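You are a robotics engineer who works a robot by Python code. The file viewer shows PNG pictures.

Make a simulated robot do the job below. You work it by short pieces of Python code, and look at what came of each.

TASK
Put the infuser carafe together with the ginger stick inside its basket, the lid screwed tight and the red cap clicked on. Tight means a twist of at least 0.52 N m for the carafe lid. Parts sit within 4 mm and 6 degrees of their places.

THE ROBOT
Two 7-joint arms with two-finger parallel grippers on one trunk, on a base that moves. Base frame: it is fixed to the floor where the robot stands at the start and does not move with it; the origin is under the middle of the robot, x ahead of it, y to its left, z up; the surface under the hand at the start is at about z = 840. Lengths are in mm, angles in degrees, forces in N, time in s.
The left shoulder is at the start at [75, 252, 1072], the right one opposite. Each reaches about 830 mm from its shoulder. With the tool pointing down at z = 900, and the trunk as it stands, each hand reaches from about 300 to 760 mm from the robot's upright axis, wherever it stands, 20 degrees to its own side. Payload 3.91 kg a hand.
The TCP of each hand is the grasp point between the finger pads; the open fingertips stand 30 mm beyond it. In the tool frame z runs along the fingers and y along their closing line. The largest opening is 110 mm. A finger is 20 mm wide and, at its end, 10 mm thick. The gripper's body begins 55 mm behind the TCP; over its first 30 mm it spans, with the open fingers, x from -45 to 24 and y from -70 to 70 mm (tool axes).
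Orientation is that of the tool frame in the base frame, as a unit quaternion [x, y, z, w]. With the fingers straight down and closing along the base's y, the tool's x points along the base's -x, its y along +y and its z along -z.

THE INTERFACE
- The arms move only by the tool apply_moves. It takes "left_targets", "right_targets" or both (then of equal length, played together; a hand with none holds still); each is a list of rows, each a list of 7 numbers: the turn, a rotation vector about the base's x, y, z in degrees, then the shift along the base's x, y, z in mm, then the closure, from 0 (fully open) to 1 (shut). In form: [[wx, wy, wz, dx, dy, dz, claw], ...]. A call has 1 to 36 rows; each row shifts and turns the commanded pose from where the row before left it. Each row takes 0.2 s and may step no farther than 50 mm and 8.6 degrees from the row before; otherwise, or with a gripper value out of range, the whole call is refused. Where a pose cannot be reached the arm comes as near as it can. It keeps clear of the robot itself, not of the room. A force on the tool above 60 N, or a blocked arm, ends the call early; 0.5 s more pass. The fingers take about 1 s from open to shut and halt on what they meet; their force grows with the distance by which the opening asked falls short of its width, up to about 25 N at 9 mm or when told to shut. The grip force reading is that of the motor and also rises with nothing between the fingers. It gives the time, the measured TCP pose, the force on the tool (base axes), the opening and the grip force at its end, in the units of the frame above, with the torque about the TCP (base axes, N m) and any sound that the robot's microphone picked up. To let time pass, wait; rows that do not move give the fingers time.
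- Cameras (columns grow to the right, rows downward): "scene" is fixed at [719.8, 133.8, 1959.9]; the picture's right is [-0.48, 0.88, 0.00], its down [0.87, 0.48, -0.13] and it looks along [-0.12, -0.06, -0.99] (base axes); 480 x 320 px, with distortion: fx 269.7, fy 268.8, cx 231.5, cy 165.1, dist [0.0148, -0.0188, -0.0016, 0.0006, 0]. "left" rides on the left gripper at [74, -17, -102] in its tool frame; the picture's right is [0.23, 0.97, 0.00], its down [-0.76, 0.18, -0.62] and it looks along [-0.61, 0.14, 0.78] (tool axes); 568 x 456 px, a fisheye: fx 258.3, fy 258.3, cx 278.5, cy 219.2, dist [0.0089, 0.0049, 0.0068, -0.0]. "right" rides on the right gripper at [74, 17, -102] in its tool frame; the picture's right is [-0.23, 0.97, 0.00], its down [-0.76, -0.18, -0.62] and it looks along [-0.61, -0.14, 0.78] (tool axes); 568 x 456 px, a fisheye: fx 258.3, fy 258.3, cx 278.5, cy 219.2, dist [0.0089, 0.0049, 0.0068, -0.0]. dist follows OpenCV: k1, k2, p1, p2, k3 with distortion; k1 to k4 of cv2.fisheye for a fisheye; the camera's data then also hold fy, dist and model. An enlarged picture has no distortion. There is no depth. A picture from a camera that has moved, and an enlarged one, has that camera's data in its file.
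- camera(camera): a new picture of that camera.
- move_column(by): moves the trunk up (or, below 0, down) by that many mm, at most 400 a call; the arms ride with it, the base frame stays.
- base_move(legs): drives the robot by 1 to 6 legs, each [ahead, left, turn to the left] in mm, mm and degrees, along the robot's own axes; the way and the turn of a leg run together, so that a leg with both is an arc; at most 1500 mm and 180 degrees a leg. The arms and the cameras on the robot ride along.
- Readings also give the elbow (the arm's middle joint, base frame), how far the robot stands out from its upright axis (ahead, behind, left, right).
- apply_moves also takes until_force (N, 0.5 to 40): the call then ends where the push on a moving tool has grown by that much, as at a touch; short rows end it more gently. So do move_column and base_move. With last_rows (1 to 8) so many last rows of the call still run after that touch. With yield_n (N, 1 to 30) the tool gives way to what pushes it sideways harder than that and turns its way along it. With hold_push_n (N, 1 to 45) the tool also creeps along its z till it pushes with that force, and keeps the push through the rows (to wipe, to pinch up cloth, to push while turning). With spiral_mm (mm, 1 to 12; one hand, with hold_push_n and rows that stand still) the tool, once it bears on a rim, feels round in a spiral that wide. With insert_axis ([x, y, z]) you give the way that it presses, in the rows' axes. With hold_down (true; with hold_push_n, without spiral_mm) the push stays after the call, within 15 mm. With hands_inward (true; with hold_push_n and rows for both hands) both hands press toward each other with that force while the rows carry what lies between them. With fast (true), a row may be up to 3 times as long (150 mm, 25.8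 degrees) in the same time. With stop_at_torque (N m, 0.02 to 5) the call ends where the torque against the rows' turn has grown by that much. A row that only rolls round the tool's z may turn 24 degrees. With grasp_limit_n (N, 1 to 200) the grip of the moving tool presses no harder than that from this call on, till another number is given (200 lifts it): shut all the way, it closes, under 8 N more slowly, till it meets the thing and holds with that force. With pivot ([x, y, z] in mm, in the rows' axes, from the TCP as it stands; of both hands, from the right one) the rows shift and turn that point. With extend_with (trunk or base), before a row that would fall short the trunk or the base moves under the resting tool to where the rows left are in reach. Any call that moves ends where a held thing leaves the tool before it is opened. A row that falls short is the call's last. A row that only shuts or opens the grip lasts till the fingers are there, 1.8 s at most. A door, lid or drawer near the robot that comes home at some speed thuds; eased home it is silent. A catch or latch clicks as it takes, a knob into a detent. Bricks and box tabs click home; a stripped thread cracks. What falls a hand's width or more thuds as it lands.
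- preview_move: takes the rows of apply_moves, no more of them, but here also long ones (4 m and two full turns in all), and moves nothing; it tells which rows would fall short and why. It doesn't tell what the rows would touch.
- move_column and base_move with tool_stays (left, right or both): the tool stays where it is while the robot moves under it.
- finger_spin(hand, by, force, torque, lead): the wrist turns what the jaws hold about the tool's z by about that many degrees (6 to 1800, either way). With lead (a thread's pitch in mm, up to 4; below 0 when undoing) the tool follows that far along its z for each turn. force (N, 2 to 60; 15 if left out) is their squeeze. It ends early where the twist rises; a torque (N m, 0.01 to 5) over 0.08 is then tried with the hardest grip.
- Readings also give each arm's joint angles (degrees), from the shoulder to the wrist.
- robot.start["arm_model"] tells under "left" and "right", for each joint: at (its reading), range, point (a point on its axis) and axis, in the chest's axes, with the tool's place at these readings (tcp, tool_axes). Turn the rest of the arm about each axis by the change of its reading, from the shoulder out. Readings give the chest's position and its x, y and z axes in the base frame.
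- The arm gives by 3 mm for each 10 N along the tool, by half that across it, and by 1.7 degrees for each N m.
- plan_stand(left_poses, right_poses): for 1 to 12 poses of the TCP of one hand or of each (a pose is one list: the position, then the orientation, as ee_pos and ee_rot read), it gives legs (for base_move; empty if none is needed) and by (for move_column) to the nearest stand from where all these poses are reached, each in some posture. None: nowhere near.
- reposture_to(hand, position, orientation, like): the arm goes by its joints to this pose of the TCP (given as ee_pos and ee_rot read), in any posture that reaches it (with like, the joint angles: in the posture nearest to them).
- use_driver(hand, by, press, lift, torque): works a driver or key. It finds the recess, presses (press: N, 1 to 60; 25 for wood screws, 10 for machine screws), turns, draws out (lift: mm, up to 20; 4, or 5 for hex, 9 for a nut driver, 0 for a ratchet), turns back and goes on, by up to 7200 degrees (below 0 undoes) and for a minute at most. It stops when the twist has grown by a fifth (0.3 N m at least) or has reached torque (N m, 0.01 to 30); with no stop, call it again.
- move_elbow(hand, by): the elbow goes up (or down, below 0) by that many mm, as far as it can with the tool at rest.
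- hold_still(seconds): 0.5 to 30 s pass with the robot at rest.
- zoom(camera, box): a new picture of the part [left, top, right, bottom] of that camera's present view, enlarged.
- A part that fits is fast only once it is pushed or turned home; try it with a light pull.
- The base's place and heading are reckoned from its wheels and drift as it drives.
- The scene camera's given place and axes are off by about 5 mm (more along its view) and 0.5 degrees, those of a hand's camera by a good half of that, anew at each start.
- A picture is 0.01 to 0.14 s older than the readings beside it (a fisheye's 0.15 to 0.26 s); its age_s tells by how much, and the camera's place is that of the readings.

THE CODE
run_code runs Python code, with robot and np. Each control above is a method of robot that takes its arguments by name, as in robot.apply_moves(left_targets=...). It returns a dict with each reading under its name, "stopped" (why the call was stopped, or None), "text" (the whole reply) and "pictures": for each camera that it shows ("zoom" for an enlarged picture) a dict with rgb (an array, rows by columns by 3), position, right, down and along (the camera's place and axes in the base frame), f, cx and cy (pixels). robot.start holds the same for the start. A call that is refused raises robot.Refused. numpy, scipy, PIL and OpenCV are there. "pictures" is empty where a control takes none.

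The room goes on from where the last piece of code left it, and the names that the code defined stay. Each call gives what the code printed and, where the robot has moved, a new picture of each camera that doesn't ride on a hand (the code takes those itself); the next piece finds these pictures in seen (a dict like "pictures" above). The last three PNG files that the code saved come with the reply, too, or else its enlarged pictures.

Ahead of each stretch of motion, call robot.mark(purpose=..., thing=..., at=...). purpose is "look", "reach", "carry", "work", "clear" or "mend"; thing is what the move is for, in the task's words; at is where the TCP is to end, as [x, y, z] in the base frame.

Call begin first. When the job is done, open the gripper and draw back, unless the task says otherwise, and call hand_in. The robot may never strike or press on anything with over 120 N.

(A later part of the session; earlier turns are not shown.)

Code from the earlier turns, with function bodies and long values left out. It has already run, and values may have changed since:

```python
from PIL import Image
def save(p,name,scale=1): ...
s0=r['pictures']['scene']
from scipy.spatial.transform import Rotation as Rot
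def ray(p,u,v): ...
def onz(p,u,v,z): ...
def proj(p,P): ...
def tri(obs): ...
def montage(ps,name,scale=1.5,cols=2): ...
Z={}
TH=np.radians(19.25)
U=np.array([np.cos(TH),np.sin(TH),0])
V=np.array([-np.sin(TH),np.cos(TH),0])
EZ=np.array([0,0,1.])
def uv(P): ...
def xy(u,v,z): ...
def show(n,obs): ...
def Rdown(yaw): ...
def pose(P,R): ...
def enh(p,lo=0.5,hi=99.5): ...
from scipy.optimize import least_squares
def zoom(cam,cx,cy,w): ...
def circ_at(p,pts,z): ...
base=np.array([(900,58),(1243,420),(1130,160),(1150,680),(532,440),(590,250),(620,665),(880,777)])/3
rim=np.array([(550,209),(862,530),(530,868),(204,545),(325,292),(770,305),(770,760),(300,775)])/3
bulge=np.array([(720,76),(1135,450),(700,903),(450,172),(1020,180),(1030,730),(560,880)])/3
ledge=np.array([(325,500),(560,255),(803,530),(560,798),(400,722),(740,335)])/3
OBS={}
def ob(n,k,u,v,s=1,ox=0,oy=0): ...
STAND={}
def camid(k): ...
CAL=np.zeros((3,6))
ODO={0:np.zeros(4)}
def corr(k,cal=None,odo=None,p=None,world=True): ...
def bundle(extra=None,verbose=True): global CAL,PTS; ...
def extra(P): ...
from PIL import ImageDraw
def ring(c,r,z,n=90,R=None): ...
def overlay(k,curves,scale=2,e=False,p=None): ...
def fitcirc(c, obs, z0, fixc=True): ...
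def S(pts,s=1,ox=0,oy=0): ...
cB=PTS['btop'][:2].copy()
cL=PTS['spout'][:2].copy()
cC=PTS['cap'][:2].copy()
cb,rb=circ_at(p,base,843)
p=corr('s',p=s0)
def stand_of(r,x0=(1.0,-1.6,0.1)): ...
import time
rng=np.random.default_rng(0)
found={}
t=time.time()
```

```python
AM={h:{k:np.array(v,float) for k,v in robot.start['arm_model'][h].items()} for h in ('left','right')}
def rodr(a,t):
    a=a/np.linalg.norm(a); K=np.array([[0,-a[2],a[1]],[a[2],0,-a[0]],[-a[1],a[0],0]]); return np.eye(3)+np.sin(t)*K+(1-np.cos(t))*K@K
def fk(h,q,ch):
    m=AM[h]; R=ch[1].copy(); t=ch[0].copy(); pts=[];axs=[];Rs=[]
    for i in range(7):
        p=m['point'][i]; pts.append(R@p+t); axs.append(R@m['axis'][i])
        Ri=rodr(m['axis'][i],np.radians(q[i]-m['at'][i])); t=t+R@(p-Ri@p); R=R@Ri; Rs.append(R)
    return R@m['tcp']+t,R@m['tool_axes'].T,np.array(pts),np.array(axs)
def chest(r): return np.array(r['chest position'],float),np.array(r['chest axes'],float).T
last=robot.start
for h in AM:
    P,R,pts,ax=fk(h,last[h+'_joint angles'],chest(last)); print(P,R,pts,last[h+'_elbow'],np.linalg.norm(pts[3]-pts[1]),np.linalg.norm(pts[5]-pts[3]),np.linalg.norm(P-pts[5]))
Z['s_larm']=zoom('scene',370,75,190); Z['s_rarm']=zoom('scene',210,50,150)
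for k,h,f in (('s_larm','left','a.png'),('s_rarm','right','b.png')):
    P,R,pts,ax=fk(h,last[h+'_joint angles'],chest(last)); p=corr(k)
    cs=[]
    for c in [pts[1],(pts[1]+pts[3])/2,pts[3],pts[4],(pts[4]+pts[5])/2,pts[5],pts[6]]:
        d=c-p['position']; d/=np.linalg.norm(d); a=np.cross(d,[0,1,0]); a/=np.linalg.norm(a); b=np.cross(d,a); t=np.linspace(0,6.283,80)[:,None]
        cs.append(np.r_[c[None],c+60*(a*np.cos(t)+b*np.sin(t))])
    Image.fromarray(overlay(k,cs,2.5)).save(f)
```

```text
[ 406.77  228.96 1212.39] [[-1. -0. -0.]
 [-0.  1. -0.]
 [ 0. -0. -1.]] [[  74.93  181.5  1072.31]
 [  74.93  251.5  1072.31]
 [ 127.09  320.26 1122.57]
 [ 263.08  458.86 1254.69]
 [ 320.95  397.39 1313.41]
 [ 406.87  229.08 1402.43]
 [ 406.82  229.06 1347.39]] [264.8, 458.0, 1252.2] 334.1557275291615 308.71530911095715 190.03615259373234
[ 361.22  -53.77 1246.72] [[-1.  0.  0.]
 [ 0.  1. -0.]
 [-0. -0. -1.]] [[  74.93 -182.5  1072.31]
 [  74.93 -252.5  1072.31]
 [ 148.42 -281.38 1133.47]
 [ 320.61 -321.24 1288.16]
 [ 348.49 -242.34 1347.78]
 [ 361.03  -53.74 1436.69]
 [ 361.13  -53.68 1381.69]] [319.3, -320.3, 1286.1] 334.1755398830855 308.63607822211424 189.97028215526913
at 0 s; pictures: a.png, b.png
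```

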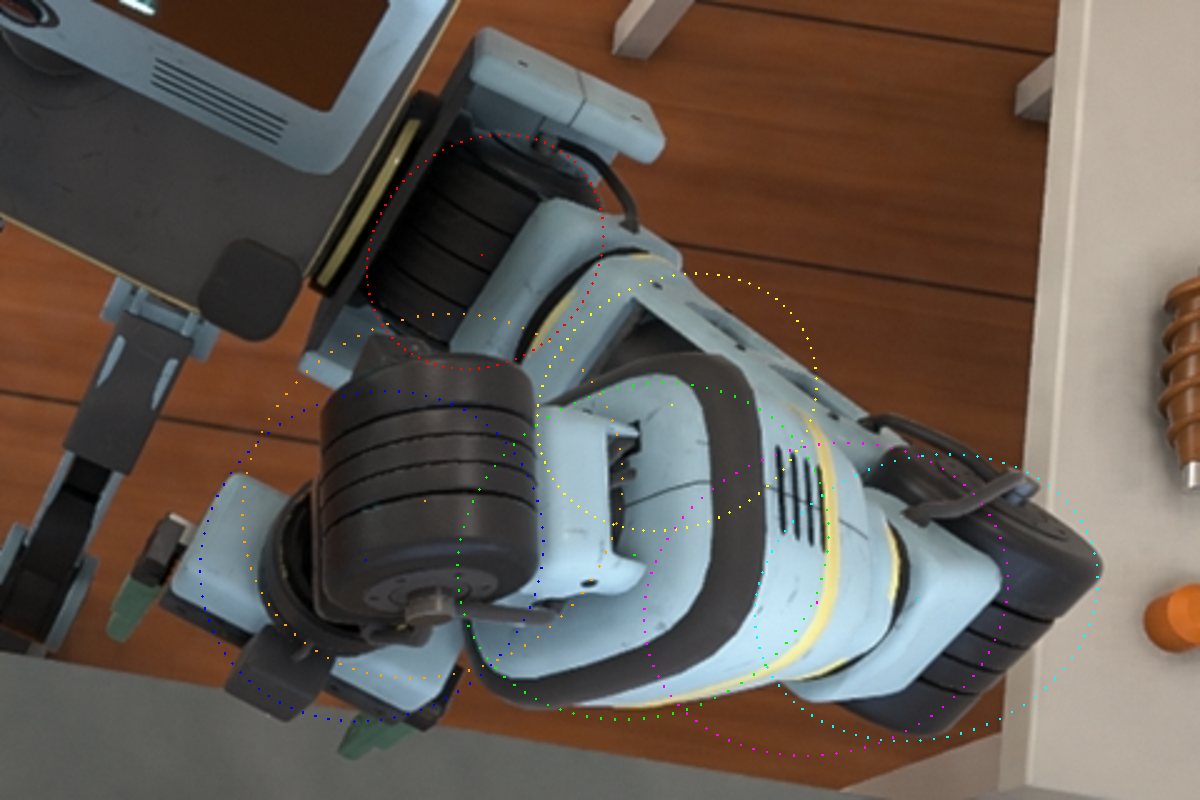

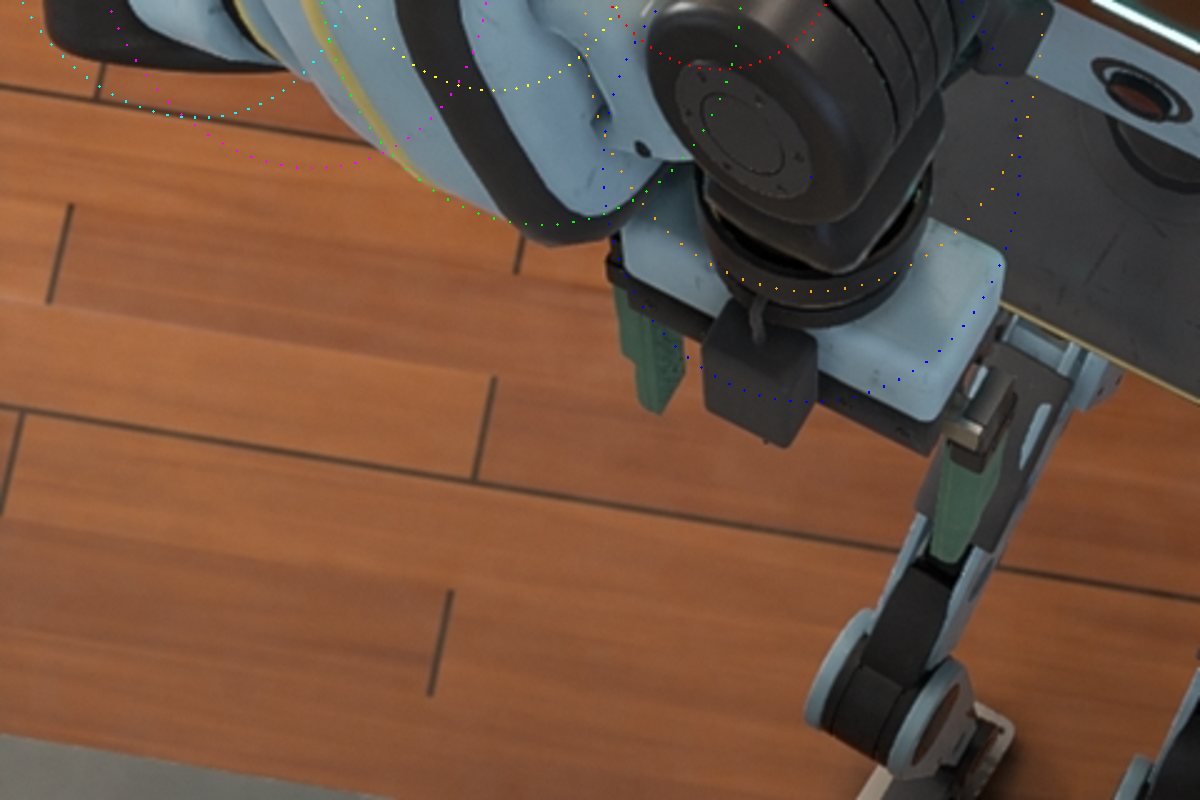

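```python
from scipy.spatial.transform import Slerp
from scipy.interpolate import BSpline
TZ=842.
RT=Rot.from_euler('z',TH)
def Rtool(yaw=0,tu=0,tv=0):
    # tool down, yawed in the table frame, then turned about u by tu and about v by tv
    return Rot.from_rotvec(V*np.radians(tv))*Rot.from_rotvec(U*np.radians(tu))*Rdown(np.degrees(TH)+yaw)
def cur(h): return np.array(last[h+'_ee_pos'],float),Rot.from_quat(last[h+'_ee_rot'])
CL={'left':0.,'right':0.}
def clo(w): return float(np.clip(1-w/110.,0,1))
def ease(n,a=0.25):
    t=(np.arange(n)+.5)/n; w=np.minimum(1,np.minimum(t,1-t)/a+0.08); return np.r_[0,np.cumsum(w)/w.sum()]
def curve(pts):
    pts=np.array(pts,float); k=min(2,len(pts)-1); n=len(pts)
    kn=np.r_[[0]*k,np.linspace(0,1,n-k+1),[1]*k]; C=BSpline(kn,pts,k)(np.linspace(0,1,400))
    L=np.r_[0,np.cumsum(np.linalg.norm(np.diff(C,axis=0),axis=1))]
    return C,L
def path(h,pts,R1=None,c1=None,n=None,step=40,rspan=(0,1),cspan=(0,1),spin=0,start=None):
    P0,R0=cur(h) if start is None else start; R1=R0 if R1 is None else R1; c0=CL[h]; c1=c0 if c1 is None else c1
    C,L=curve([P0]+list(pts))
    # spin: degrees of turn about the vertical taken out first (for turns over 180)
    Rz=lambda a: Rot.from_euler('z',a,degrees=True)
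    rv=(Rz(-spin)*R1*R0.inv()).as_rotvec()
    def mk(n):
        s=ease(n); P=np.stack([np.interp(s*L[-1],L,C[:,i]) for i in range(3)],1) if L[-1]>1e-6 else np.repeat(P0[None],n+1,0)
        sr=np.clip((s-rspan[0])/(rspan[1]-rspan[0]),0,1); sc=np.clip((s-cspan[0])/(cspan[1]-cspan[0]),0,1)
        return [(P[i],Rz(spin*sr[i])*Rot.from_rotvec(rv*sr[i])*R0,c0+(c1-c0)*sc[i]) for i in range(n+1)]
    if n: return mk(n)
    for n in range(2,200):
        T=mk(n); r=np.array(rows(T))
        if np.linalg.norm(r[:,:3],axis=1).max()<8.5 and np.linalg.norm(r[:,3:6],axis=1).max()<step: return T
def rows(T): return [[float(x) for x in np.r_[np.degrees((b[1]*a[1].inv()).as_rotvec()),b[0]-a[0],np.clip(b[2],0,1)]] for a,b in zip(T[:-1],T[1:])]
LOG=[]
def report(r,hs=('left','right')):
    global last
    last=r; LOG.append({k:v for k,v in r.items() if k!='pictures'})
    print('t',r['time_s'],'stopped',r['stopped'],'chest',r['chest position'],{k:v for k,v in r.items() if k not in robot.start})
    for h in hs: print(h,uv(r[h+'_ee_pos']),'F',r[h+'_force'],'T',r[h+'_torque'],'w',r[h+'_grip_width'],'gf',r[h+'_finger_force'],'q',r[h+'_joint angles'],'elb',uv(r[h+'_elbow']))
def go(left=None,right=None,**kw):
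    a={}
    if left is not None: a['left_targets']=rows(left) if isinstance(left[0],tuple) else left
    if right is not None: a['right_targets']=rows(right) if isinstance(right[0],tuple) else right
    r=robot.apply_moves(**a,**kw)
    for h in ('left','right'):
        if h+'_targets' in a: CL[h]=a[h+'_targets'][-1][6]
    report(r); return r
def prev(left=None,right=None):
    a={}
    if left is not None: a['left_targets']=rows(left) if isinstance(left[0],tuple) else left
    if right is not None: a['right_targets']=rows(right) if isinstance(right[0],tuple) else right
    print(robot.preview_move(**a)['text'])
# ---- obstacles (table frame)
def d_box(Q,lo,hi):
    d=np.maximum(np.array(lo)-Q,Q-np.array(hi)); return np.linalg.norm(np.maximum(d,0),axis=1)+np.minimum(d.max(1),0)
def d_cyl(Q,c,r,top):
    d=np.c_[np.linalg.norm(Q[:,:2]-c,axis=1)-r,Q[:,2]-top]; return np.linalg.norm(np.maximum(d,0),axis=1)+np.minimum(d.max(1),0)
def d_sign(Q):
    a=np.array([.5,0,.866]); nrm=np.array([.866,0,-.5]); D=Q-np.array([479,0,848])
    return d_box(np.c_[D@a,D[:,1],D@nrm],[0,-469,0],[300,-50,5])
OBST={'sign':d_sign,'strut':lambda Q:d_box(Q,[600,-395,842],[665,-120,1000]),'table':lambda Q:d_box(Q,[340,-775,780],[940,652,842]),
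 'crate':lambda Q:d_box(Q,[499,139,842],[628,284,963]),'red':lambda Q:d_cyl(Q,[687,-603],23,950),'orange':lambda Q:d_cyl(Q,[780,-656],23,950),
 'green':lambda Q:d_cyl(Q,[832,-147],23,950),'yellow':lambda Q:d_cyl(Q,[755,262],23,950),'carafe':lambda Q:np.minimum(d_cyl(Q,[832,-321],48,985),d_cyl(Q,[832,-321],39,1033))}
MT=np.stack([U,V,EZ],1)
gx,gy,gz=np.meshgrid([-45,-10,24],[-66,-33,0,33,66],[-55,-85,-110]); BODY=np.c_[gx.ravel(),gy.ravel(),gz.ravel()]
def spheres(h,P,R,S_,E,w):
    W=P-190*R[:,2]; out={}
    t=np.linspace(0,1,12)[:,None]
    out['upper']=(S_+(E-S_)*t,np.full(12,58.)); out['fore']=(E+(W-E)*t,np.array([62,60,60,60,62,66,70,72,70,55,52,55.]))
    out['neck']=(W+R[:,2]*np.array([[30],[60]]),np.full(2,42.))
    out['body']=(P+BODY@R.T,np.zeros(len(BODY))); out['cam']=((P+R@np.array([78,-17 if h=='left' else 17,-108]))[None],np.array([28.]))
    F=np.array([[x,s*(w/2+y),z] for s in(-1,1) for x in(-10,10) for y,z in((0,30),(10,30),(0,0),(14,0),(0,-30),(20,-30))]); out['fing']=(P+F@R.T,np.zeros(len(F)))
    return out
W2O=[np.eye(3),np.zeros(3)]   # reckoned -> true: X_true = A@X + b
def clear(h,P,R,S_,E,w=60,skip=()):
    res=[]
    for n,(Q,rad) in spheres(h,P,R,S_,E,w).items():
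        Q=(Q@W2O[0].T+W2O[1])@MT
        for o,f in OBST.items():
            if (n,o) in skip: continue
            res.append((round(float((f(Q)-rad).min())),n,o))
    return sorted(res)
def ik(h,q,P,R,ch,it=60):
    q=np.array(q,float); m=AM[h]
    for _ in range(it):
        p,r,pts,ax=fk(h,q,ch); e=np.r_[(P-p)/200,Rot.from_matrix(R@r.T).as_rotvec()]
        if np.linalg.norm(e)<1e-3: break
        J=np.r_[np.cross(ax,p-pts).T/200,ax.T]; free=np.ones(7)
        for _ in range(3):
            Jf=J*free; dq=np.degrees(Jf.T@np.linalg.solve(Jf@Jf.T+1e-3*np.eye(6),e))
            bad=((q>=m['range'][:,1]-.01)&(dq>0))|((q<=m['range'][:,0]+.01)&(dq<0))
            if not bad.any(): break
            free[bad]=0
        q=np.clip(q+dq*min(1,10/max(1e-9,np.abs(dq).max())),m['range'][:,0],m['range'][:,1])
    return q,np.linalg.norm(e)
def sim(h,T,q=None,ch=None,every=4,skip=()):
    q=last[h+'_joint angles'] if q is None else q; ch=chest(last) if ch is None else ch
    for i,(P,R,c) in enumerate(T):
        q,e=ik(h,q,P,R.as_matrix(),ch); p,r,pts,ax=fk(h,q,ch)
        if every and (i%every==0 or i==len(T)-1): print(i,uv(P).round(),'q',q.round(),'e%.3f'%e,'elb',uv(pts[3]).round(),clear(h,p,r,pts[1],pts[3],110*(1-c),skip)[:2])
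    return q
# grasp poses
RB=Rtool(0); PB=np.r_[cB,988.]
RG=Rtool(-90,-20,-4); print(uv(RG.as_matrix()[:,0]),uv(RG.as_matrix()[:,2]))
gc=xy(438.7,-337,854.5); PG=gc-RG.as_matrix()[:,2]*24
print(uv(PG))
TL=path('left',[PB+[-20,-10,170],PB+[0,0,70]],RB,clo(72),n=16)
TR=path('right',[PG-RG.as_matrix()[:,2]*200+[-30,-30,0],PG-RG.as_matrix()[:,2]*70],RG,clo(48),n=16)
sim('left',TL); q=sim('right',TR); sim('right',[(PG,RG,clo(48))],q)
prev(TL,TR); print(np.abs(np.array(rows(TR))).max(0))
```

```text
[ 0.02  0.94 -0.34] [ 0.07 -0.34 -0.94]
[ 437.13 -328.79  877.  ]
0 [ 460.   83. 1213.] q [ 166.   44.  -90.   97.  129. -115.   62.] e0.000 elb [ 398.  347. 1256.] [(206, 'fing', 'sign'), (220, 'fing', 'crate')]
4 [ 507.   89. 1197.] q [ 163.   44.  -92.   92.  123. -115.   58.] e0.000 elb [ 408.  344. 1245.] [(161, 'fing', 'sign'), (184, 'body', 'sign')]
8 [ 583.   97. 1160.] q [ 157.   42.  -96.   81.  114. -112.   52.] e0.000 elb [ 426.  332. 1226.] [(104, 'fing', 'sign'), (131, 'body', 'sign')]
12 [ 645.  105. 1103.] q [ 151.   41. -100.   73.  108. -106.   49.] e0.000 elb [ 443.  319. 1201.] [(99, 'fing', 'sign'), (104, 'body', 'sign')]
16 [ 665.  107. 1058.] q [ 147.   42. -101.   73.  106. -101.   50.] e0.000 elb [ 451.  320. 1181.] [(70, 'fing', 'crate'), (92, 'body', 'sign')]
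0 [ 324. -169. 1246.] q [162.  17. -73.  87. -49. 115. -94.] e0.000 elb [ 197. -408. 1289.] [(292, 'fing', 'sign'), (309, 'body', 'sign')]
4 [ 342. -200. 1193.] q [159.  22. -79.  97. -55. 110. -84.] e0.000 elb [ 191. -440. 1270.] [(240, 'fing', 'sign'), (258, 'body', 'sign')]
8 [ 375. -249. 1099.] q [154.  28. -90. 107. -67. 101. -66.] e0.000 elb [ 189. -472. 1238.] [(159, 'fing', 'sign'), (181, 'body', 'sign')]
12 [ 411. -289. 1001.] q [ 148.   28. -102.  109.  -81.   95.  -45.] e0.000 elb [ 206. -479. 1204.] [(86, 'fing', 'sign'), (110, 'body', 'sign')]
16 [ 433. -305.  943.] q [ 143.   26. -108.  105.  -87.   92.  -33.] e0.000 elb [ 225. -472. 1179.] [(42, 'fing', 'sign'), (57, 'body', 'sign')]
0 [ 437. -329.  877.] q [ 137.   28. -113.  105.  -95.   86.  -33.] e0.000 elb [ 228. -484. 1145.] [(1, 'fing', 'table'), (6, 'fing', 'sign')]
every row is in reach
[ 0.7   1.57  5.59 11.87  9.51 24.77  0.56]
at 0 s; pictures: scene
```

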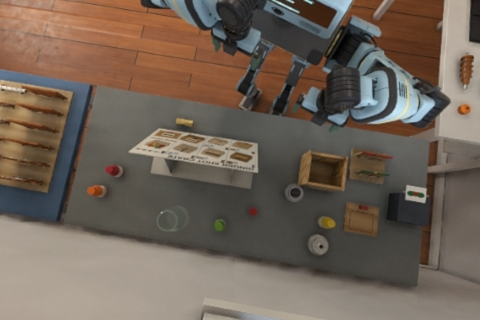

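```python
TR=path('right',[PG-RG.as_matrix()[:,2]*200+[-30,-30,0],PG-RG.as_matrix()[:,2]*60],RG,clo(44),n=15)
TL=path('left',[PB+[-20,-10,170],PB+[0,0,55]],RB,clo(70),n=15)
robot.mark(purpose='reach',thing='basket (left hand) and ginger stick (right hand)',at=[float(x) for x in PB])
r=go(TL,TR); print(r['text'])
def look(h,key,P=None,w=120):
    if P is None: Z[key]=robot.camera(camera=h)['pictures'][h]
    else:
        p=robot.camera(camera=h)['pictures'][h]; a,b=proj(p,P)[0]; Z[key]=zoom(h,a,b,w)
    STAND[key]=NOW; return Z[key]
NOW=0
look('left','l1'); look('right','r1')
look('left','l1_bas',np.r_[cB,950],160); look('right','r1_gin',xy(445,-362,854),160)
montage([Z['l1'],Z['r1']],'a.png',1.3)
Image.fromarray(overlay('l1_bas',[ring(cB,19.83,970.4),ring(cB,23.5,970.5),ring(cB,33.45,955.4),ring(cB,21.45,843)],2)).save('b.png')
t=np.linspace(0,6.283,40)
Image.fromarray(overlay('r1_gin',[np.array([xy(438.7+12.5*np.cos(a),vv,854.5+12.5*np.sin(a)) for a in t]) for vv in (-330.5,-403)],2)).save('c.png')
```

```text
t 3.6 stopped None chest [57.9, -0.5, 1082.7] {"left joints allow a turn about the tool's z of": [220.0, -120.0], "right joints allow a turn about the tool's z of": [200.0, -140.0]}
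left [ 664.41  107.25 1042.6 ] F [0.1, -0.3, -0.1] T [0.0, 0.0, 0.01] w 69.2 gf 0.1 q [144.2, 42.4, -99.0, 74.4, 104.3, -100.4, 51.0] elb [ 454.8   323.86 1174.  ]
right [ 433.99 -309.59  933.5 ] F [0.8, -0.1, 0.6] T [-0.02, -0.01, 0.02] w 45.2 gf 0.0 q [141.3, 26.5, -107.1, 105.4, -89.2, 92.6, -32.8] elb [ 224.51 -478.15 1169.5 ]
time_s: 3.6
left_ee_pos: [591.9, 320.3, 1042.6]
left_ee_rot: [-0.166, 0.986, 0.0, 0.001]
left_force: [0.1, -0.3, -0.1]
left_torque: [0.0, 0.0, 0.01]
left_grip_width: 69.2
left_finger_force: 0.1
left_joint angles: [144.2, 42.4, -99.0, 74.4, 104.3, -100.4, 51.0]
left_elbow: [322.6, 455.7, 1174.0]
right_ee_pos: [511.8, -149.2, 933.5]
right_ee_rot: [0.574, 0.8, -0.075, 0.16]
right_force: [0.8, -0.1, 0.6]
right_torque: [-0.02, -0.01, 0.02]
right_grip_width: 45.2
right_finger_force: 0.0
right_joint angles: [141.3, 26.5, -107.1, 105.4, -89.2, 92.6, -32.8]
right_elbow: [369.6, -377.4, 1169.5]
left joints allow a turn about the tool's z of: [220.0, -120.0]
right joints allow a turn about the tool's z of: [200.0, -140.0]
trunk travel left (down, up): [-336.0, 179.0]
robot x, y, heading: [1.0, -1.6, 0.1]
stands out: [644.0, 309.0, 525.0, 442.0]
chest position: [57.9, -0.5, 1082.7]
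chest axes: [[0.8514, 0.0, -0.5245], [0.0, 1.0, 0.0], [0.5245, 0.0, 0.8514]]
at 4 s; pictures: scene, a.png, b.png, c.png
```

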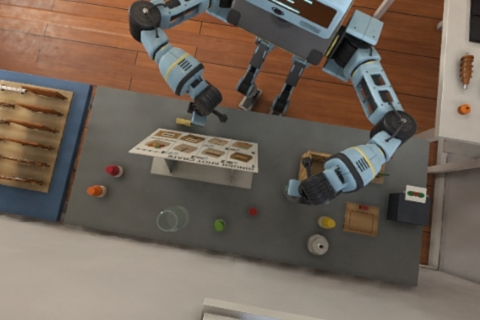

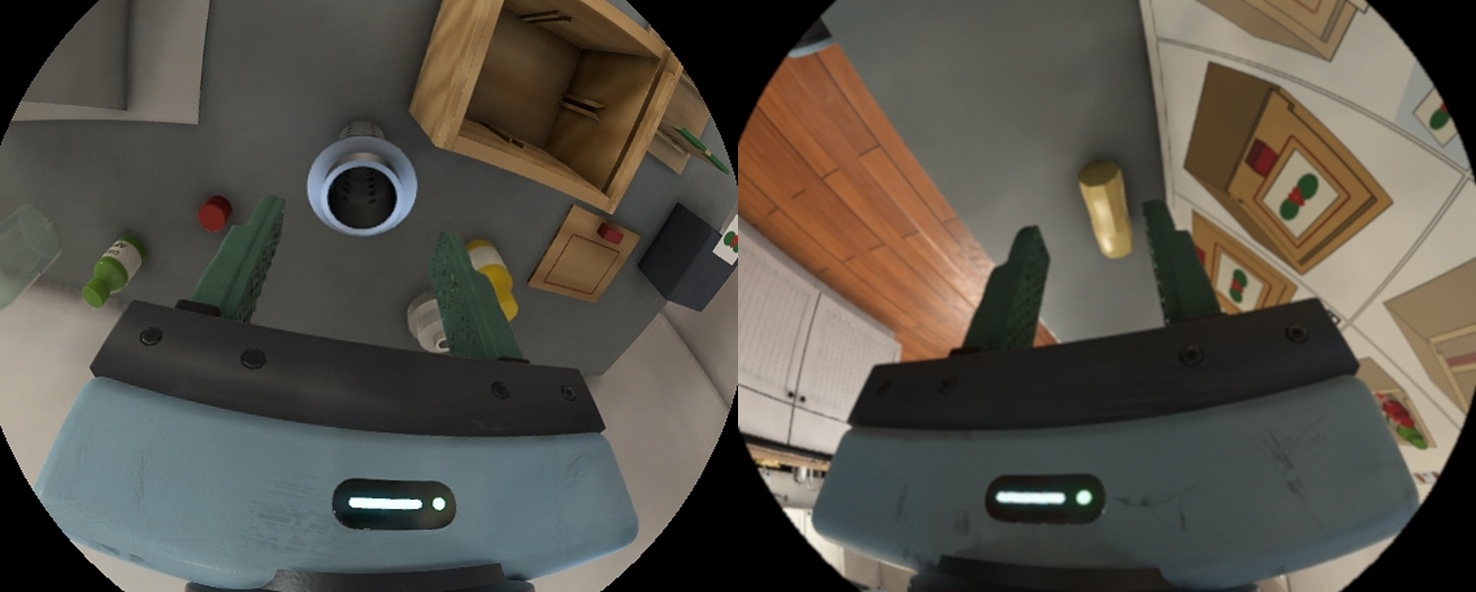

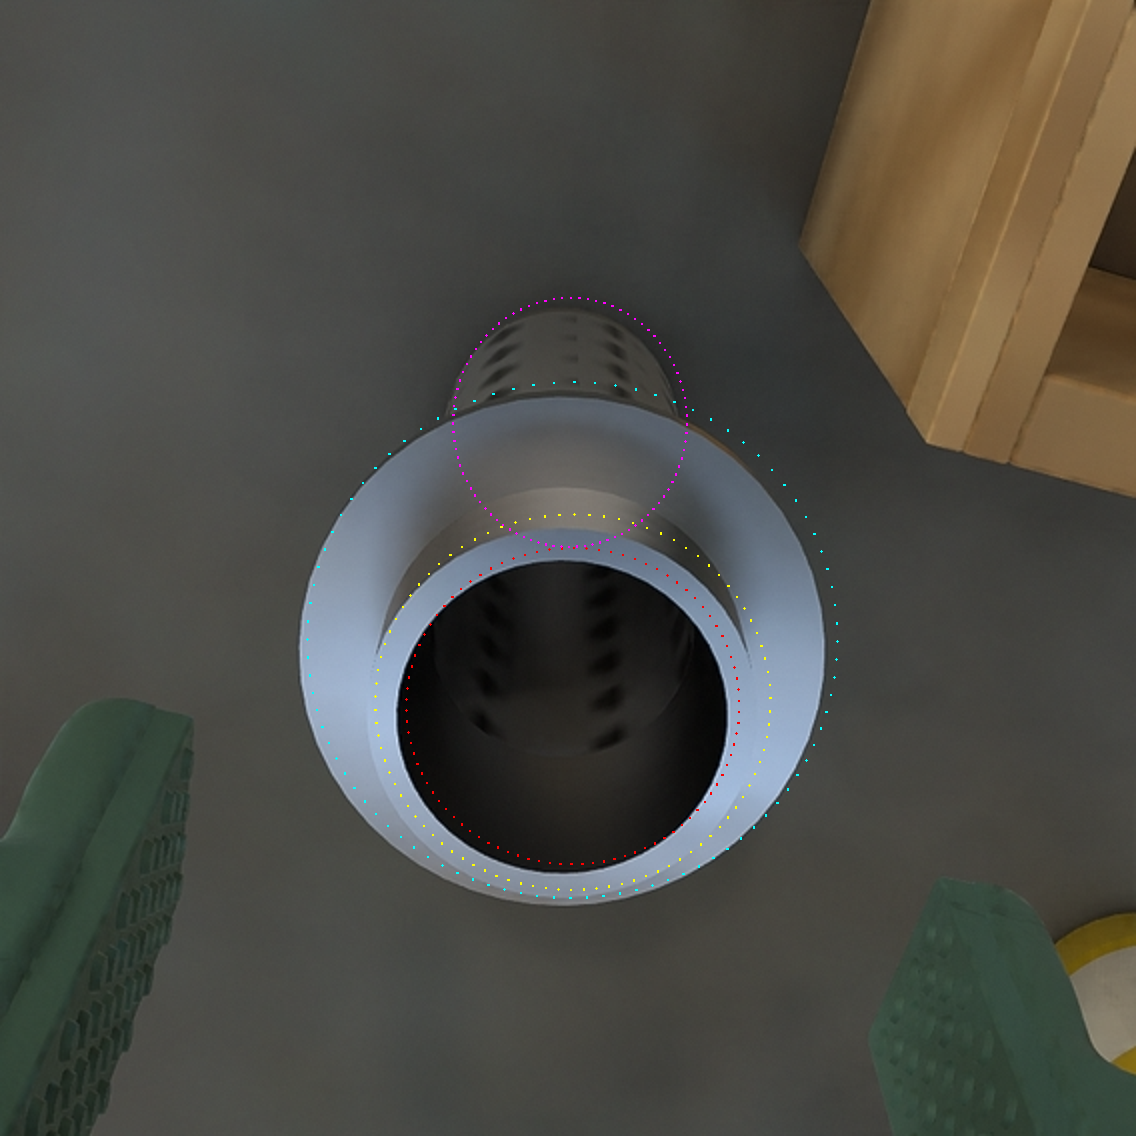

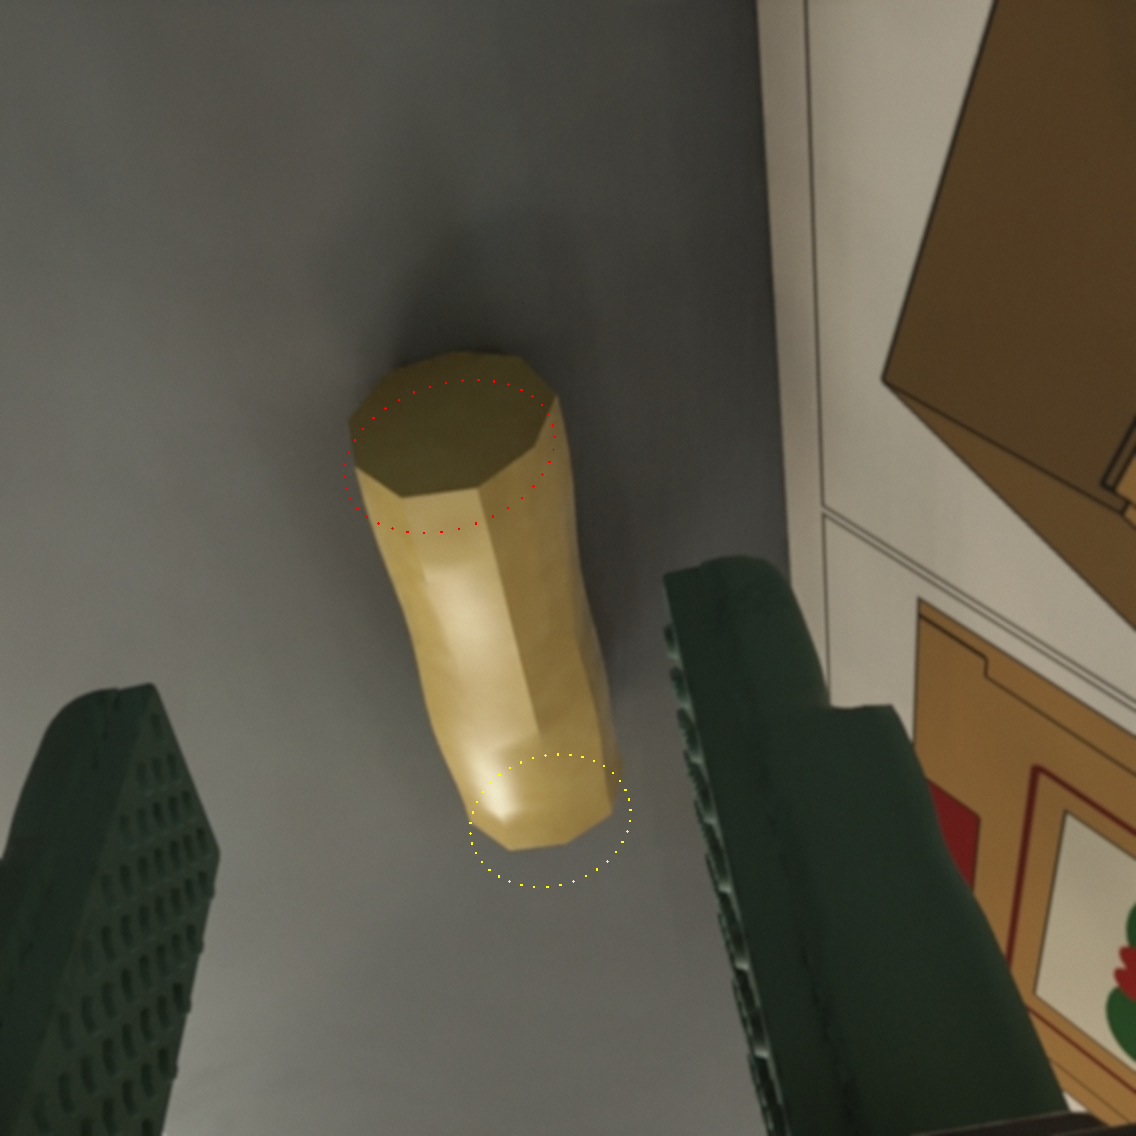

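```python
look('left','l1_cap',(PTS['cap']+PTS['sbase'])/2,110); look('left','l1_card',(PTS['card']+PTS['cr_br_t'])/2,125)
look('left','l1_car',xy(832,-250,900),120); look('left','l1_lid',np.r_[cL,870],100)
montage([Z['l1_cap'],Z['l1_card'],Z['l1_car'],Z['l1_lid']],'a.png',1.25)
look('right','r1_s',(PTS['red1']+PTS['holly7'])/2,80); look('right','r1_s2',PTS['holly6'],100)
montage([Z['r1_s'],Z['r1_s2']],'b.png',1.25)
for k,ns in dict(l1_cap=['cap','sbase'],l1_card=['card','cr_br_t','wl_fr'],r1_s=['red1','holly7'],r1_s2=['holly6']).items():
    for n in ns: print(k,n,proj(corr(k),PTS[n])*1.25)
R1=last
```

```text
l1_cap cap [[474.15 596.51]]
l1_cap sbase [[373.82 212.99]]
l1_card card [[637.76 598.16]]
l1_card cr_br_t [[335.05 585.14]]
l1_card wl_fr [[382.91 608.75]]
r1_s red1 [[206.33 269.51]]
r1_s holly7 [[447.   451.59]]
r1_s2 holly6 [[472.62  18.88]]
at 4 s; pictures: a.png, b.png
```

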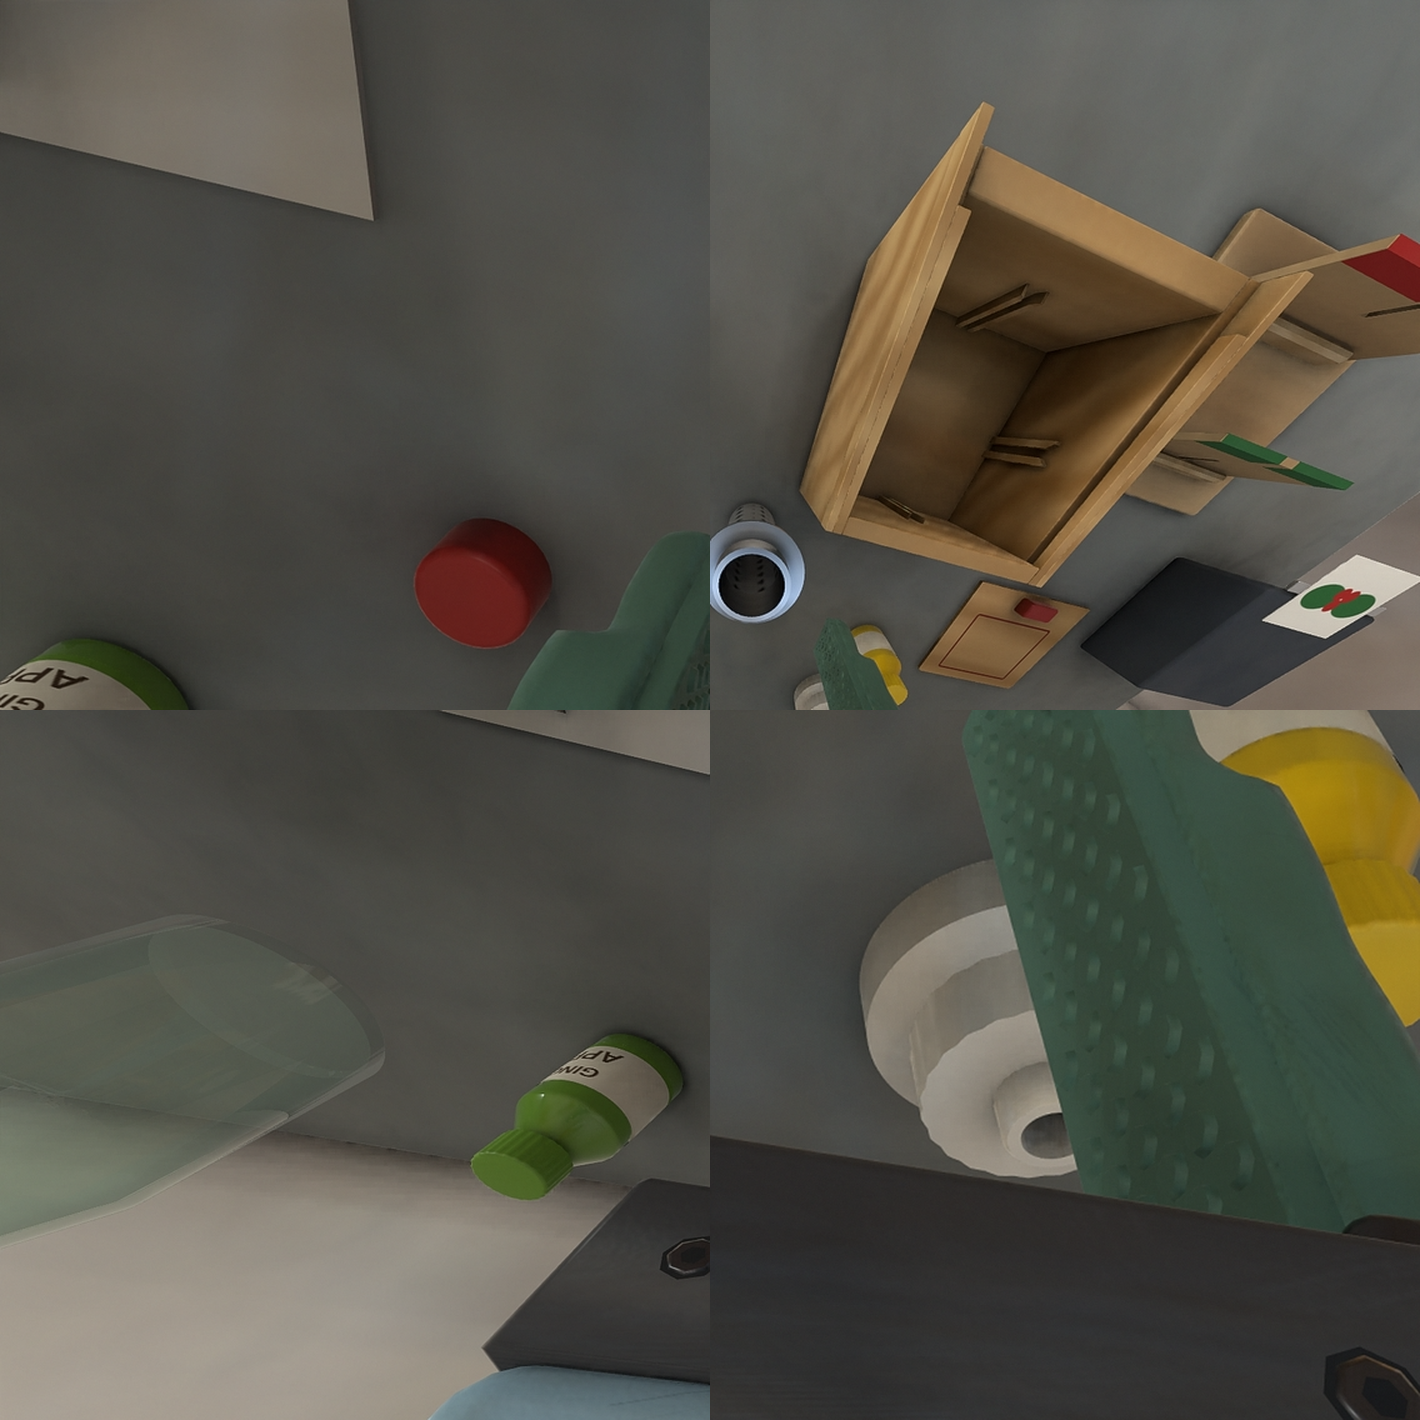

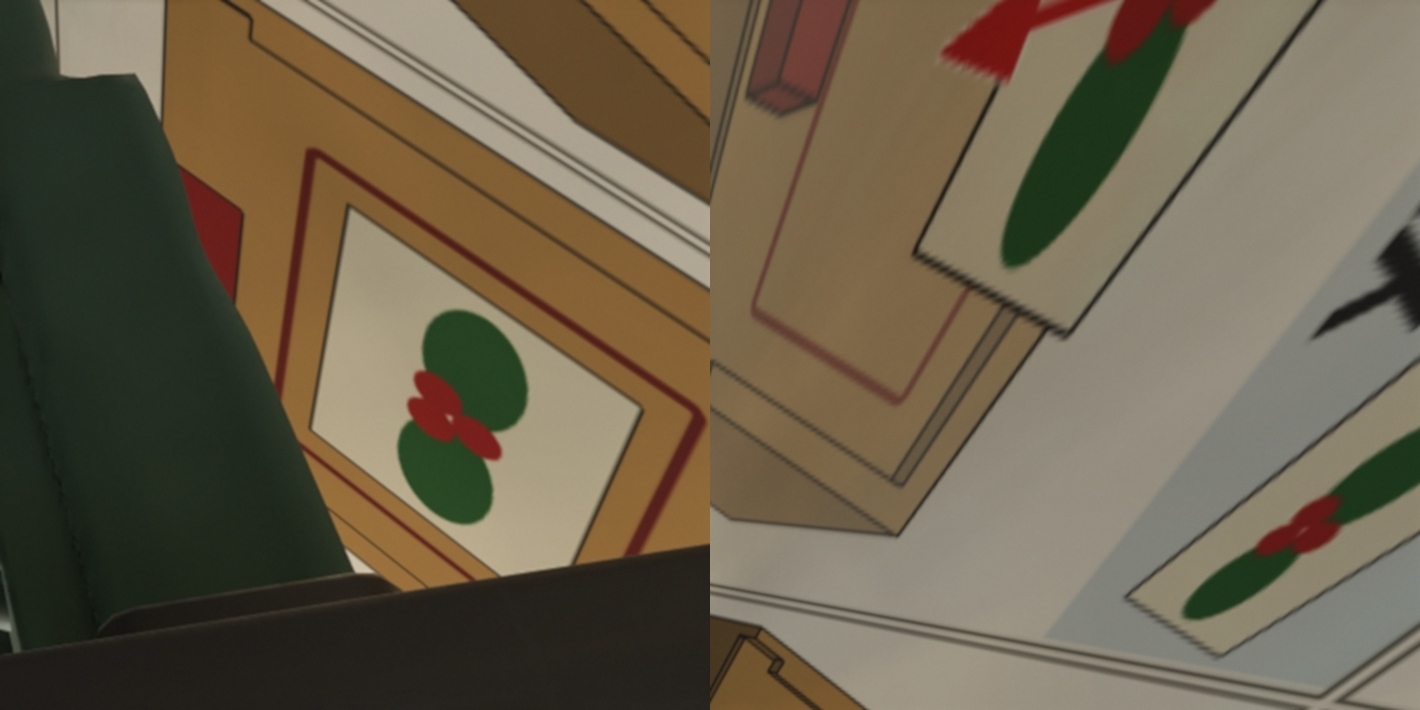

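```python
def centre_px(k,pts,z):
    p=corr(k); c,r_=circ_at(p,pts,z); return proj(p,[*c,z])[0]
a,b=centre_px('l1_bas',S([(397,715),(728,715),(563,560),(563,873)],2),970); ob('btop','l1_bas',a,b)
ob('cr_bl_t','l1_bas',927,443,2)
ob('sbase','l1_cap',374,220,1.25); ob('cap','l1_cap',472.5,597.5,1.25)
ob('card','l1_card',1340,600,1.25,710); ob('cr_br_t','l1_card',1043,586,1.25,710); ob('wl_fr','l1_card',1089,609,1.25,710); ob('cr_fr_t','l1_card',1313,275,1.25,710)
ob('holly7','r1_s',450,418,1.25); ob('gend','r1_gin',453,421,2)
ob('spout','l1_lid',1052,1136,1.25,710,710)
ob('holly7','l_gin',846,1077,1,568,568); ob('holly7','s_gin',890,871,1.5,720,480)
ob('holly8','l_gin',1020,1089,1,568,568); ob('holly8','s_gin',1170,937,1.5,720,480); ob('holly8','r1',1297,198,1.3,738)
ob('grid','r1_gin',823,510,2); ob('grid','r_gin',1221,480,1.25,710); ob('grid','l_gin',974,972,1,568,568)
ob('gtop','l1_car',510,1175,1.25,0,710); ob('gtop','s_wall',425,268,2.5)
def tool_of(r,h): return np.array(r[h+'_ee_pos']),Rot.from_quat(r[h+'_ee_rot']).as_matrix()
def tips(k,r,h,pts,cal=None,zt=30):
    P,R=tool_of(r,h); p=corr(k,cal,world=False); out=[]
    for a,b in pts:
        o,d=ray(p,a,b); o=R.T@(o-P); d=R.T@d; out.append(o+d*(zt-o[2])/d[2])
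    return np.array(out)
LT=S([(193,717),(940,878),(869,1040)],2); RTp=S([(153,683),(220,853),(663,577)],2)
print(tips('l1_bas',R1,'left',LT),tips('r1_gin',R1,'right',RTp))
bundle(extra)
print(tips('l1_bas',R1,'left',LT),tips('r1_gin',R1,'right',RTp))
```

```text
[[  9.95 -38.23  30.  ]
 [  9.79  33.89  30.  ]
 [ -9.98  33.85  30.  ]] [[ 11.48 -27.01  30.  ]
 [ -7.84 -26.95  30.  ]
 [ 11.21  20.17  30.  ]]
sbl [ 610.04 -285.5   843.03] [ 481.8  -470.67  843.03] [0.1, 0.3, 0.2]
gend [ 525.88 -167.41  849.73] [ 441.28 -331.43  849.73] [0.5, 0.2, 0.4, 0.2]
btop [595.78 322.75 965.38] [668.88 108.28 965.38] [0.4, 0.2, 0.5, 0.2]
spout [723.09 515.88 891.74] [852.75 248.64 891.74] [0.5, 0.2, 0.5, 0.5]
cr_bl_t [547.99 340.79 959.25] [629.7  141.06 959.25] [0.6, 0.2, 0.2, 0.2]
cr_fl_b [427.11 300.19 838.18] [502.2  142.59 838.18] [1.0, 0.3, 0.3]
cr_fr_t [381.29 436.11 959.34] [503.75 286.02 959.34] [0.1, 0.2, 0.3, 0.2]
cr_br_t [501.46 476.88 959.47] [630.65 284.89 959.47] [0.7, 0.3, 0.3]
cap [729.72 227.77 857.8 ] [764.01 -25.55 857.8 ] [0.3, 0.5, 0.3]
sbase [651.9  176.01 841.05] [673.48 -48.76 841.05] [0.1, 0.2, 0.1]
red1 [ 604.87 -224.57  870.  ] [ 497.01 -411.44  870.  ] [0.3, 0.2, 0.1]
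sbr [470.15 112.01 843.12] [480.79 -49.26 843.12] [0.1, 0.2, 0.1]
lid5 [488.42 102.01 867.41] [494.75 -64.72 867.41] [0.2, 0.2, 0.1]
holly6 [564.98 -25.15 919.07] [ 525.1  -210.01  919.07] [0.1, 0.0, 0.0]
card [374.01 739.19 913.48] [596.81 574.55 913.48] [0.3, 0.6, 0.2]
stl [ 751.57 -235.16 1103.83] [ 632.02 -469.8  1103.83] [0.3, 0.5]
holly7 [ 621.67 -218.82  900.91] [ 514.77 -411.54  900.91] [0.3, 0.1, 0.0, 0.4, 0.1]
wl_fr [471.23 671.95 842.11] [666.41 479.02 842.11] [0.4, 0.6, 0.7, 0.7]
rack_fl [299.66 471.68 840.16] [438.41 346.51 840.16] [0.5, 0.5, 0.4]
holly8 [ 598.37 -121.39  917.17] [ 524.89 -311.87  917.17] [0.2, 0.6, 0.0]
grid [ 576.48 -180.81  849.52] [ 484.64 -360.76  849.52] [0.2, 0.2, 0.3]
gtop [839.63 135.91 932.18] [ 837.5  -148.5   932.18] [0.2, 0.6]
[[-0.4  -0.32  0.31 -2.03  4.98  0.14]
 [-0.05 -0.07  0.12  0.94 -0.87  2.24]
 [ 0.11 -0.12 -0.12  2.58  0.86  1.18]] {0: array([0., 0., 0., 0.])} 22.907503625026415
[[  9.35 -35.94  30.  ]
 [  9.1   34.94  30.  ]
 [-10.34  34.88  30.  ]] [[ 10.49 -25.22  30.  ]
 [ -8.61 -25.18  30.  ]
 [ 10.16  21.47  30.  ]]
at 4 s; pictures: none, as the robot has not moved
```

```python
FING=[('l1_bas',R1,'left',LT,(1,2),(0,1)),('r1_gin',R1,'right',RTp,(0,1),(0,2))]
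def bundle(extra=None,verbose=True):
    global CAL,PTS
    names=[n for n in OBS if len(OBS[n])>1]; st=sorted(s for s in ODO if s)
    X0=np.array([tri([(corr(k),u,v) for k,u,v in OBS[n]])[0] for n in names])
    keys=sorted({k for n in names for k,_,_ in OBS[n]})
    loc={}
    for n in names:
        for k,u,v in OBS[n]:
            p=dict(Z[k]); p['right'],p['down'],p['along']=np.eye(3); loc[n,k]=ray(p,u,v)[1]
    def unpack(x):
        odo={0:np.zeros(4)}; 
        for i,s in enumerate(st): odo[s]=x[18+4*i:22+4*i]
        return x[:18].reshape(3,6),odo,dict(zip(names,x[18+4*len(st):].reshape(-1,3)))
    def res(x,rep=False):
        cal,odo,P=unpack(x); out=[]
        cs={k:corr(k,cal,odo) for k in keys}
        for n in names:
            es=[]
            for k,u,v in OBS[n]:
                p=cs[k]; d=np.stack([p['right'],p['down'],p['along']],1)@loc[n,k]; w=P[n]-p['position']; e=w-d*(w@d)
                out.append(e/(0.2+0.0004*np.linalg.norm(w))); es.append(round(float(np.linalg.norm(e)),1))
            if rep: print(n,P[n],uv(P[n]),es)
        sig=np.array([[.4]*3+[4,4,8],[.25]*3+[2.5,2.5,4],[.25]*3+[2.5,2.5,4]])
        out.append((cal/sig).ravel())
        for k,r_,h,pts,ix,iy in FING:
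            T=tips(k,r_,h,pts,cal); out.append([T[list(ix),0].mean()/0.25,T[list(iy),1].mean()/0.2])
        for s in st: out.append(odo[s]/np.array([10,10,1,0.7]))
        if extra: out.append(np.array(extra(P)))
        return np.concatenate(out)
    x0=np.r_[CAL.ravel(),np.array([ODO[s] for s in st]).ravel(),X0.ravel()]
    sol=least_squares(res,x0,loss='soft_l1',f_scale=2)
    CAL,odo,PTS=unpack(sol.x); ODO.update(odo)
    if verbose: res(sol.x,True)
    print(CAL,ODO,sol.cost)
bundle(extra)
print(tips('l1_bas',R1,'left',LT),tips('r1_gin',R1,'right',RTp))
cB=PTS['btop'][:2].copy(); cL=PTS['spout'][:2].copy(); cC=PTS['cap'][:2].copy()
print('b inner',fitcirc(cB,[('l1_bas',S([(397,715),(728,715),(563,560),(563,873)],2))],970))
print('b outer',fitcirc(cB,[('l1_bas',S([(366,715),(759,715),(563,528),(563,898)],2))],970))
print('b flange',fitcirc(cB,[('l1_bas',S([(299,650),(825,650),(563,396),(563,906)],2))],950))
print('b collar foot',fitcirc(cB,[('l1_bas',S([(563,487),(376,650),(750,650)],2))],950))
print('b flange low', [np.linalg.norm(onz(corr('l1_bas'),563/2,389/2,z)[:2]-cB) for z in (950,949,948,947,946)])
p=corr('r1_gin')
for a,b in S([(349,420),(557,396),(470,818),(620,775),(402,497),(478,488),(510,850),(565,845)],2): print(uv(onz(p,a,b,850)),uv(onz(p,a,b,861)))
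```

```text
sbl [ 611.74 -285.05  843.87] [ 483.56 -470.8   843.87] [0.2, 0.2, 0.3]
gend [ 527.25 -166.92  850.75] [ 442.74 -331.42  850.75] [0.5, 0.1, 0.6, 0.3]
btop [595.56 323.24 964.99] [668.84 108.82 964.99] [0.3, 0.2, 0.6, 0.2]
spout [722.58 516.46 890.83] [852.45 249.35 890.83] [0.6, 0.2, 0.6, 0.5]
cr_bl_t [547.9  341.25 958.4 ] [629.78 141.53 958.4 ] [0.6, 0.1, 0.1, 0.2]
cr_fl_b [427.34 300.01 837.71] [502.36 142.35 837.71] [1.1, 0.4, 0.4]
cr_fr_t [381.14 435.9  958.34] [503.54 285.87 958.34] [0.2, 0.3, 0.3, 0.1]
cr_br_t [501.03 476.93 958.53] [630.26 285.08 958.53] [0.8, 0.2, 0.3]
cap [729.92 228.46 857.72] [764.43 -24.96 857.72] [0.3, 0.4, 0.3]
sbase [652.35 176.5  840.87] [674.07 -48.45 840.87] [0.2, 0.3, 0.1]
red1 [ 606.24 -223.82  871.05] [ 498.55 -411.18  871.05] [0.3, 0.2, 0.2]
sbr [470.63 112.19 843.85] [481.31 -49.25 843.85] [0.1, 0.1, 0.2]
lid5 [488.95 102.32 867.79] [495.35 -64.6  867.79] [0.2, 0.2, 0.2]
holly6 [565.71 -24.34 919.72] [ 526.06 -209.49  919.72] [0.1, 0.1, 0.2]
card [373.08 738.84 911.55] [595.81 574.53 911.55] [0.3, 0.6, 0.2]
stl [ 752.57 -233.49 1104.82] [ 633.51 -468.55 1104.82] [0.3, 0.5]
holly7 [ 622.99 -218.03  901.69] [ 516.28 -411.24  901.69] [0.3, 0.1, 0.1, 0.5, 0.1]
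wl_fr [470.56 671.53 840.58] [665.65 478.84 840.58] [0.5, 0.8, 0.7, 0.6]
rack_fl [299.65 470.95 839.12] [438.17 345.83 839.12] [0.4, 0.6, 0.3]
holly8 [ 599.4  -120.61  917.99] [ 526.12 -311.48  917.99] [0.1, 0.6, 0.0]
grid [ 577.66 -180.1   850.68] [ 485.99 -360.48  850.68] [0.2, 0.2, 0.3]
gtop [839.87 137.11 932.41] [ 838.11 -147.45  932.41] [0.2, 0.5]
[[-0.39 -0.49  0.19  1.19  5.92  0.67]
 [-0.09 -0.11 -0.09  1.77 -1.3   2.96]
 [-0.01 -0.22 -0.33  4.85  0.85  1.04]] {0: array([0., 0., 0., 0.])} 26.09930871718325
[[  9.56 -35.18  30.  ]
 [  9.57  35.25  30.  ]
 [ -9.75  35.25  30.  ]] [[  9.68 -23.54  30.  ]
 [ -9.49 -23.47  30.  ]
 [  9.52  23.27  30.  ]]
b inner (array([ 20.01, 965.52]), np.float64(0.04682686271694436))
b outer (array([ 23.66, 965.7 ]), np.float64(0.10309519096014697))
b flange (array([ 33.67, 950.6 ]), np.float64(0.1887318951527135))
b collar foot (array([ 23.99, 951.87]), np.float64(0.026388789444222738))
b flange low [np.float64(34.24527652104212), np.float64(34.01217307847785), np.float64(33.779069818553445), np.float64(33.54596674507607), np.float64(33.31286386195986)]
[ 431.41 -328.2   850.  ] [ 432.68 -319.64  861.  ]
[ 455.39 -332.66  850.  ] [ 454.96 -323.78  861.  ]
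[ 429.33 -406.03  850.  ] [ 430.75 -391.94  861.  ]
[ 453.52 -404.51  850.  ] [ 453.22 -390.53  861.  ]
[ 434.54 -341.11  850.  ] [ 435.59 -331.63  861.  ]
[ 443.78 -342.82  850.  ] [ 444.17 -333.22  861.  ]
[ 433.75 -416.66  850.  ] [ 434.86 -401.82  861.  ]
[ 442.52 -418.86  850.  ] [ 443.01 -403.85  861.  ]
at 4 s; pictures: none, as the robot has not moved
```

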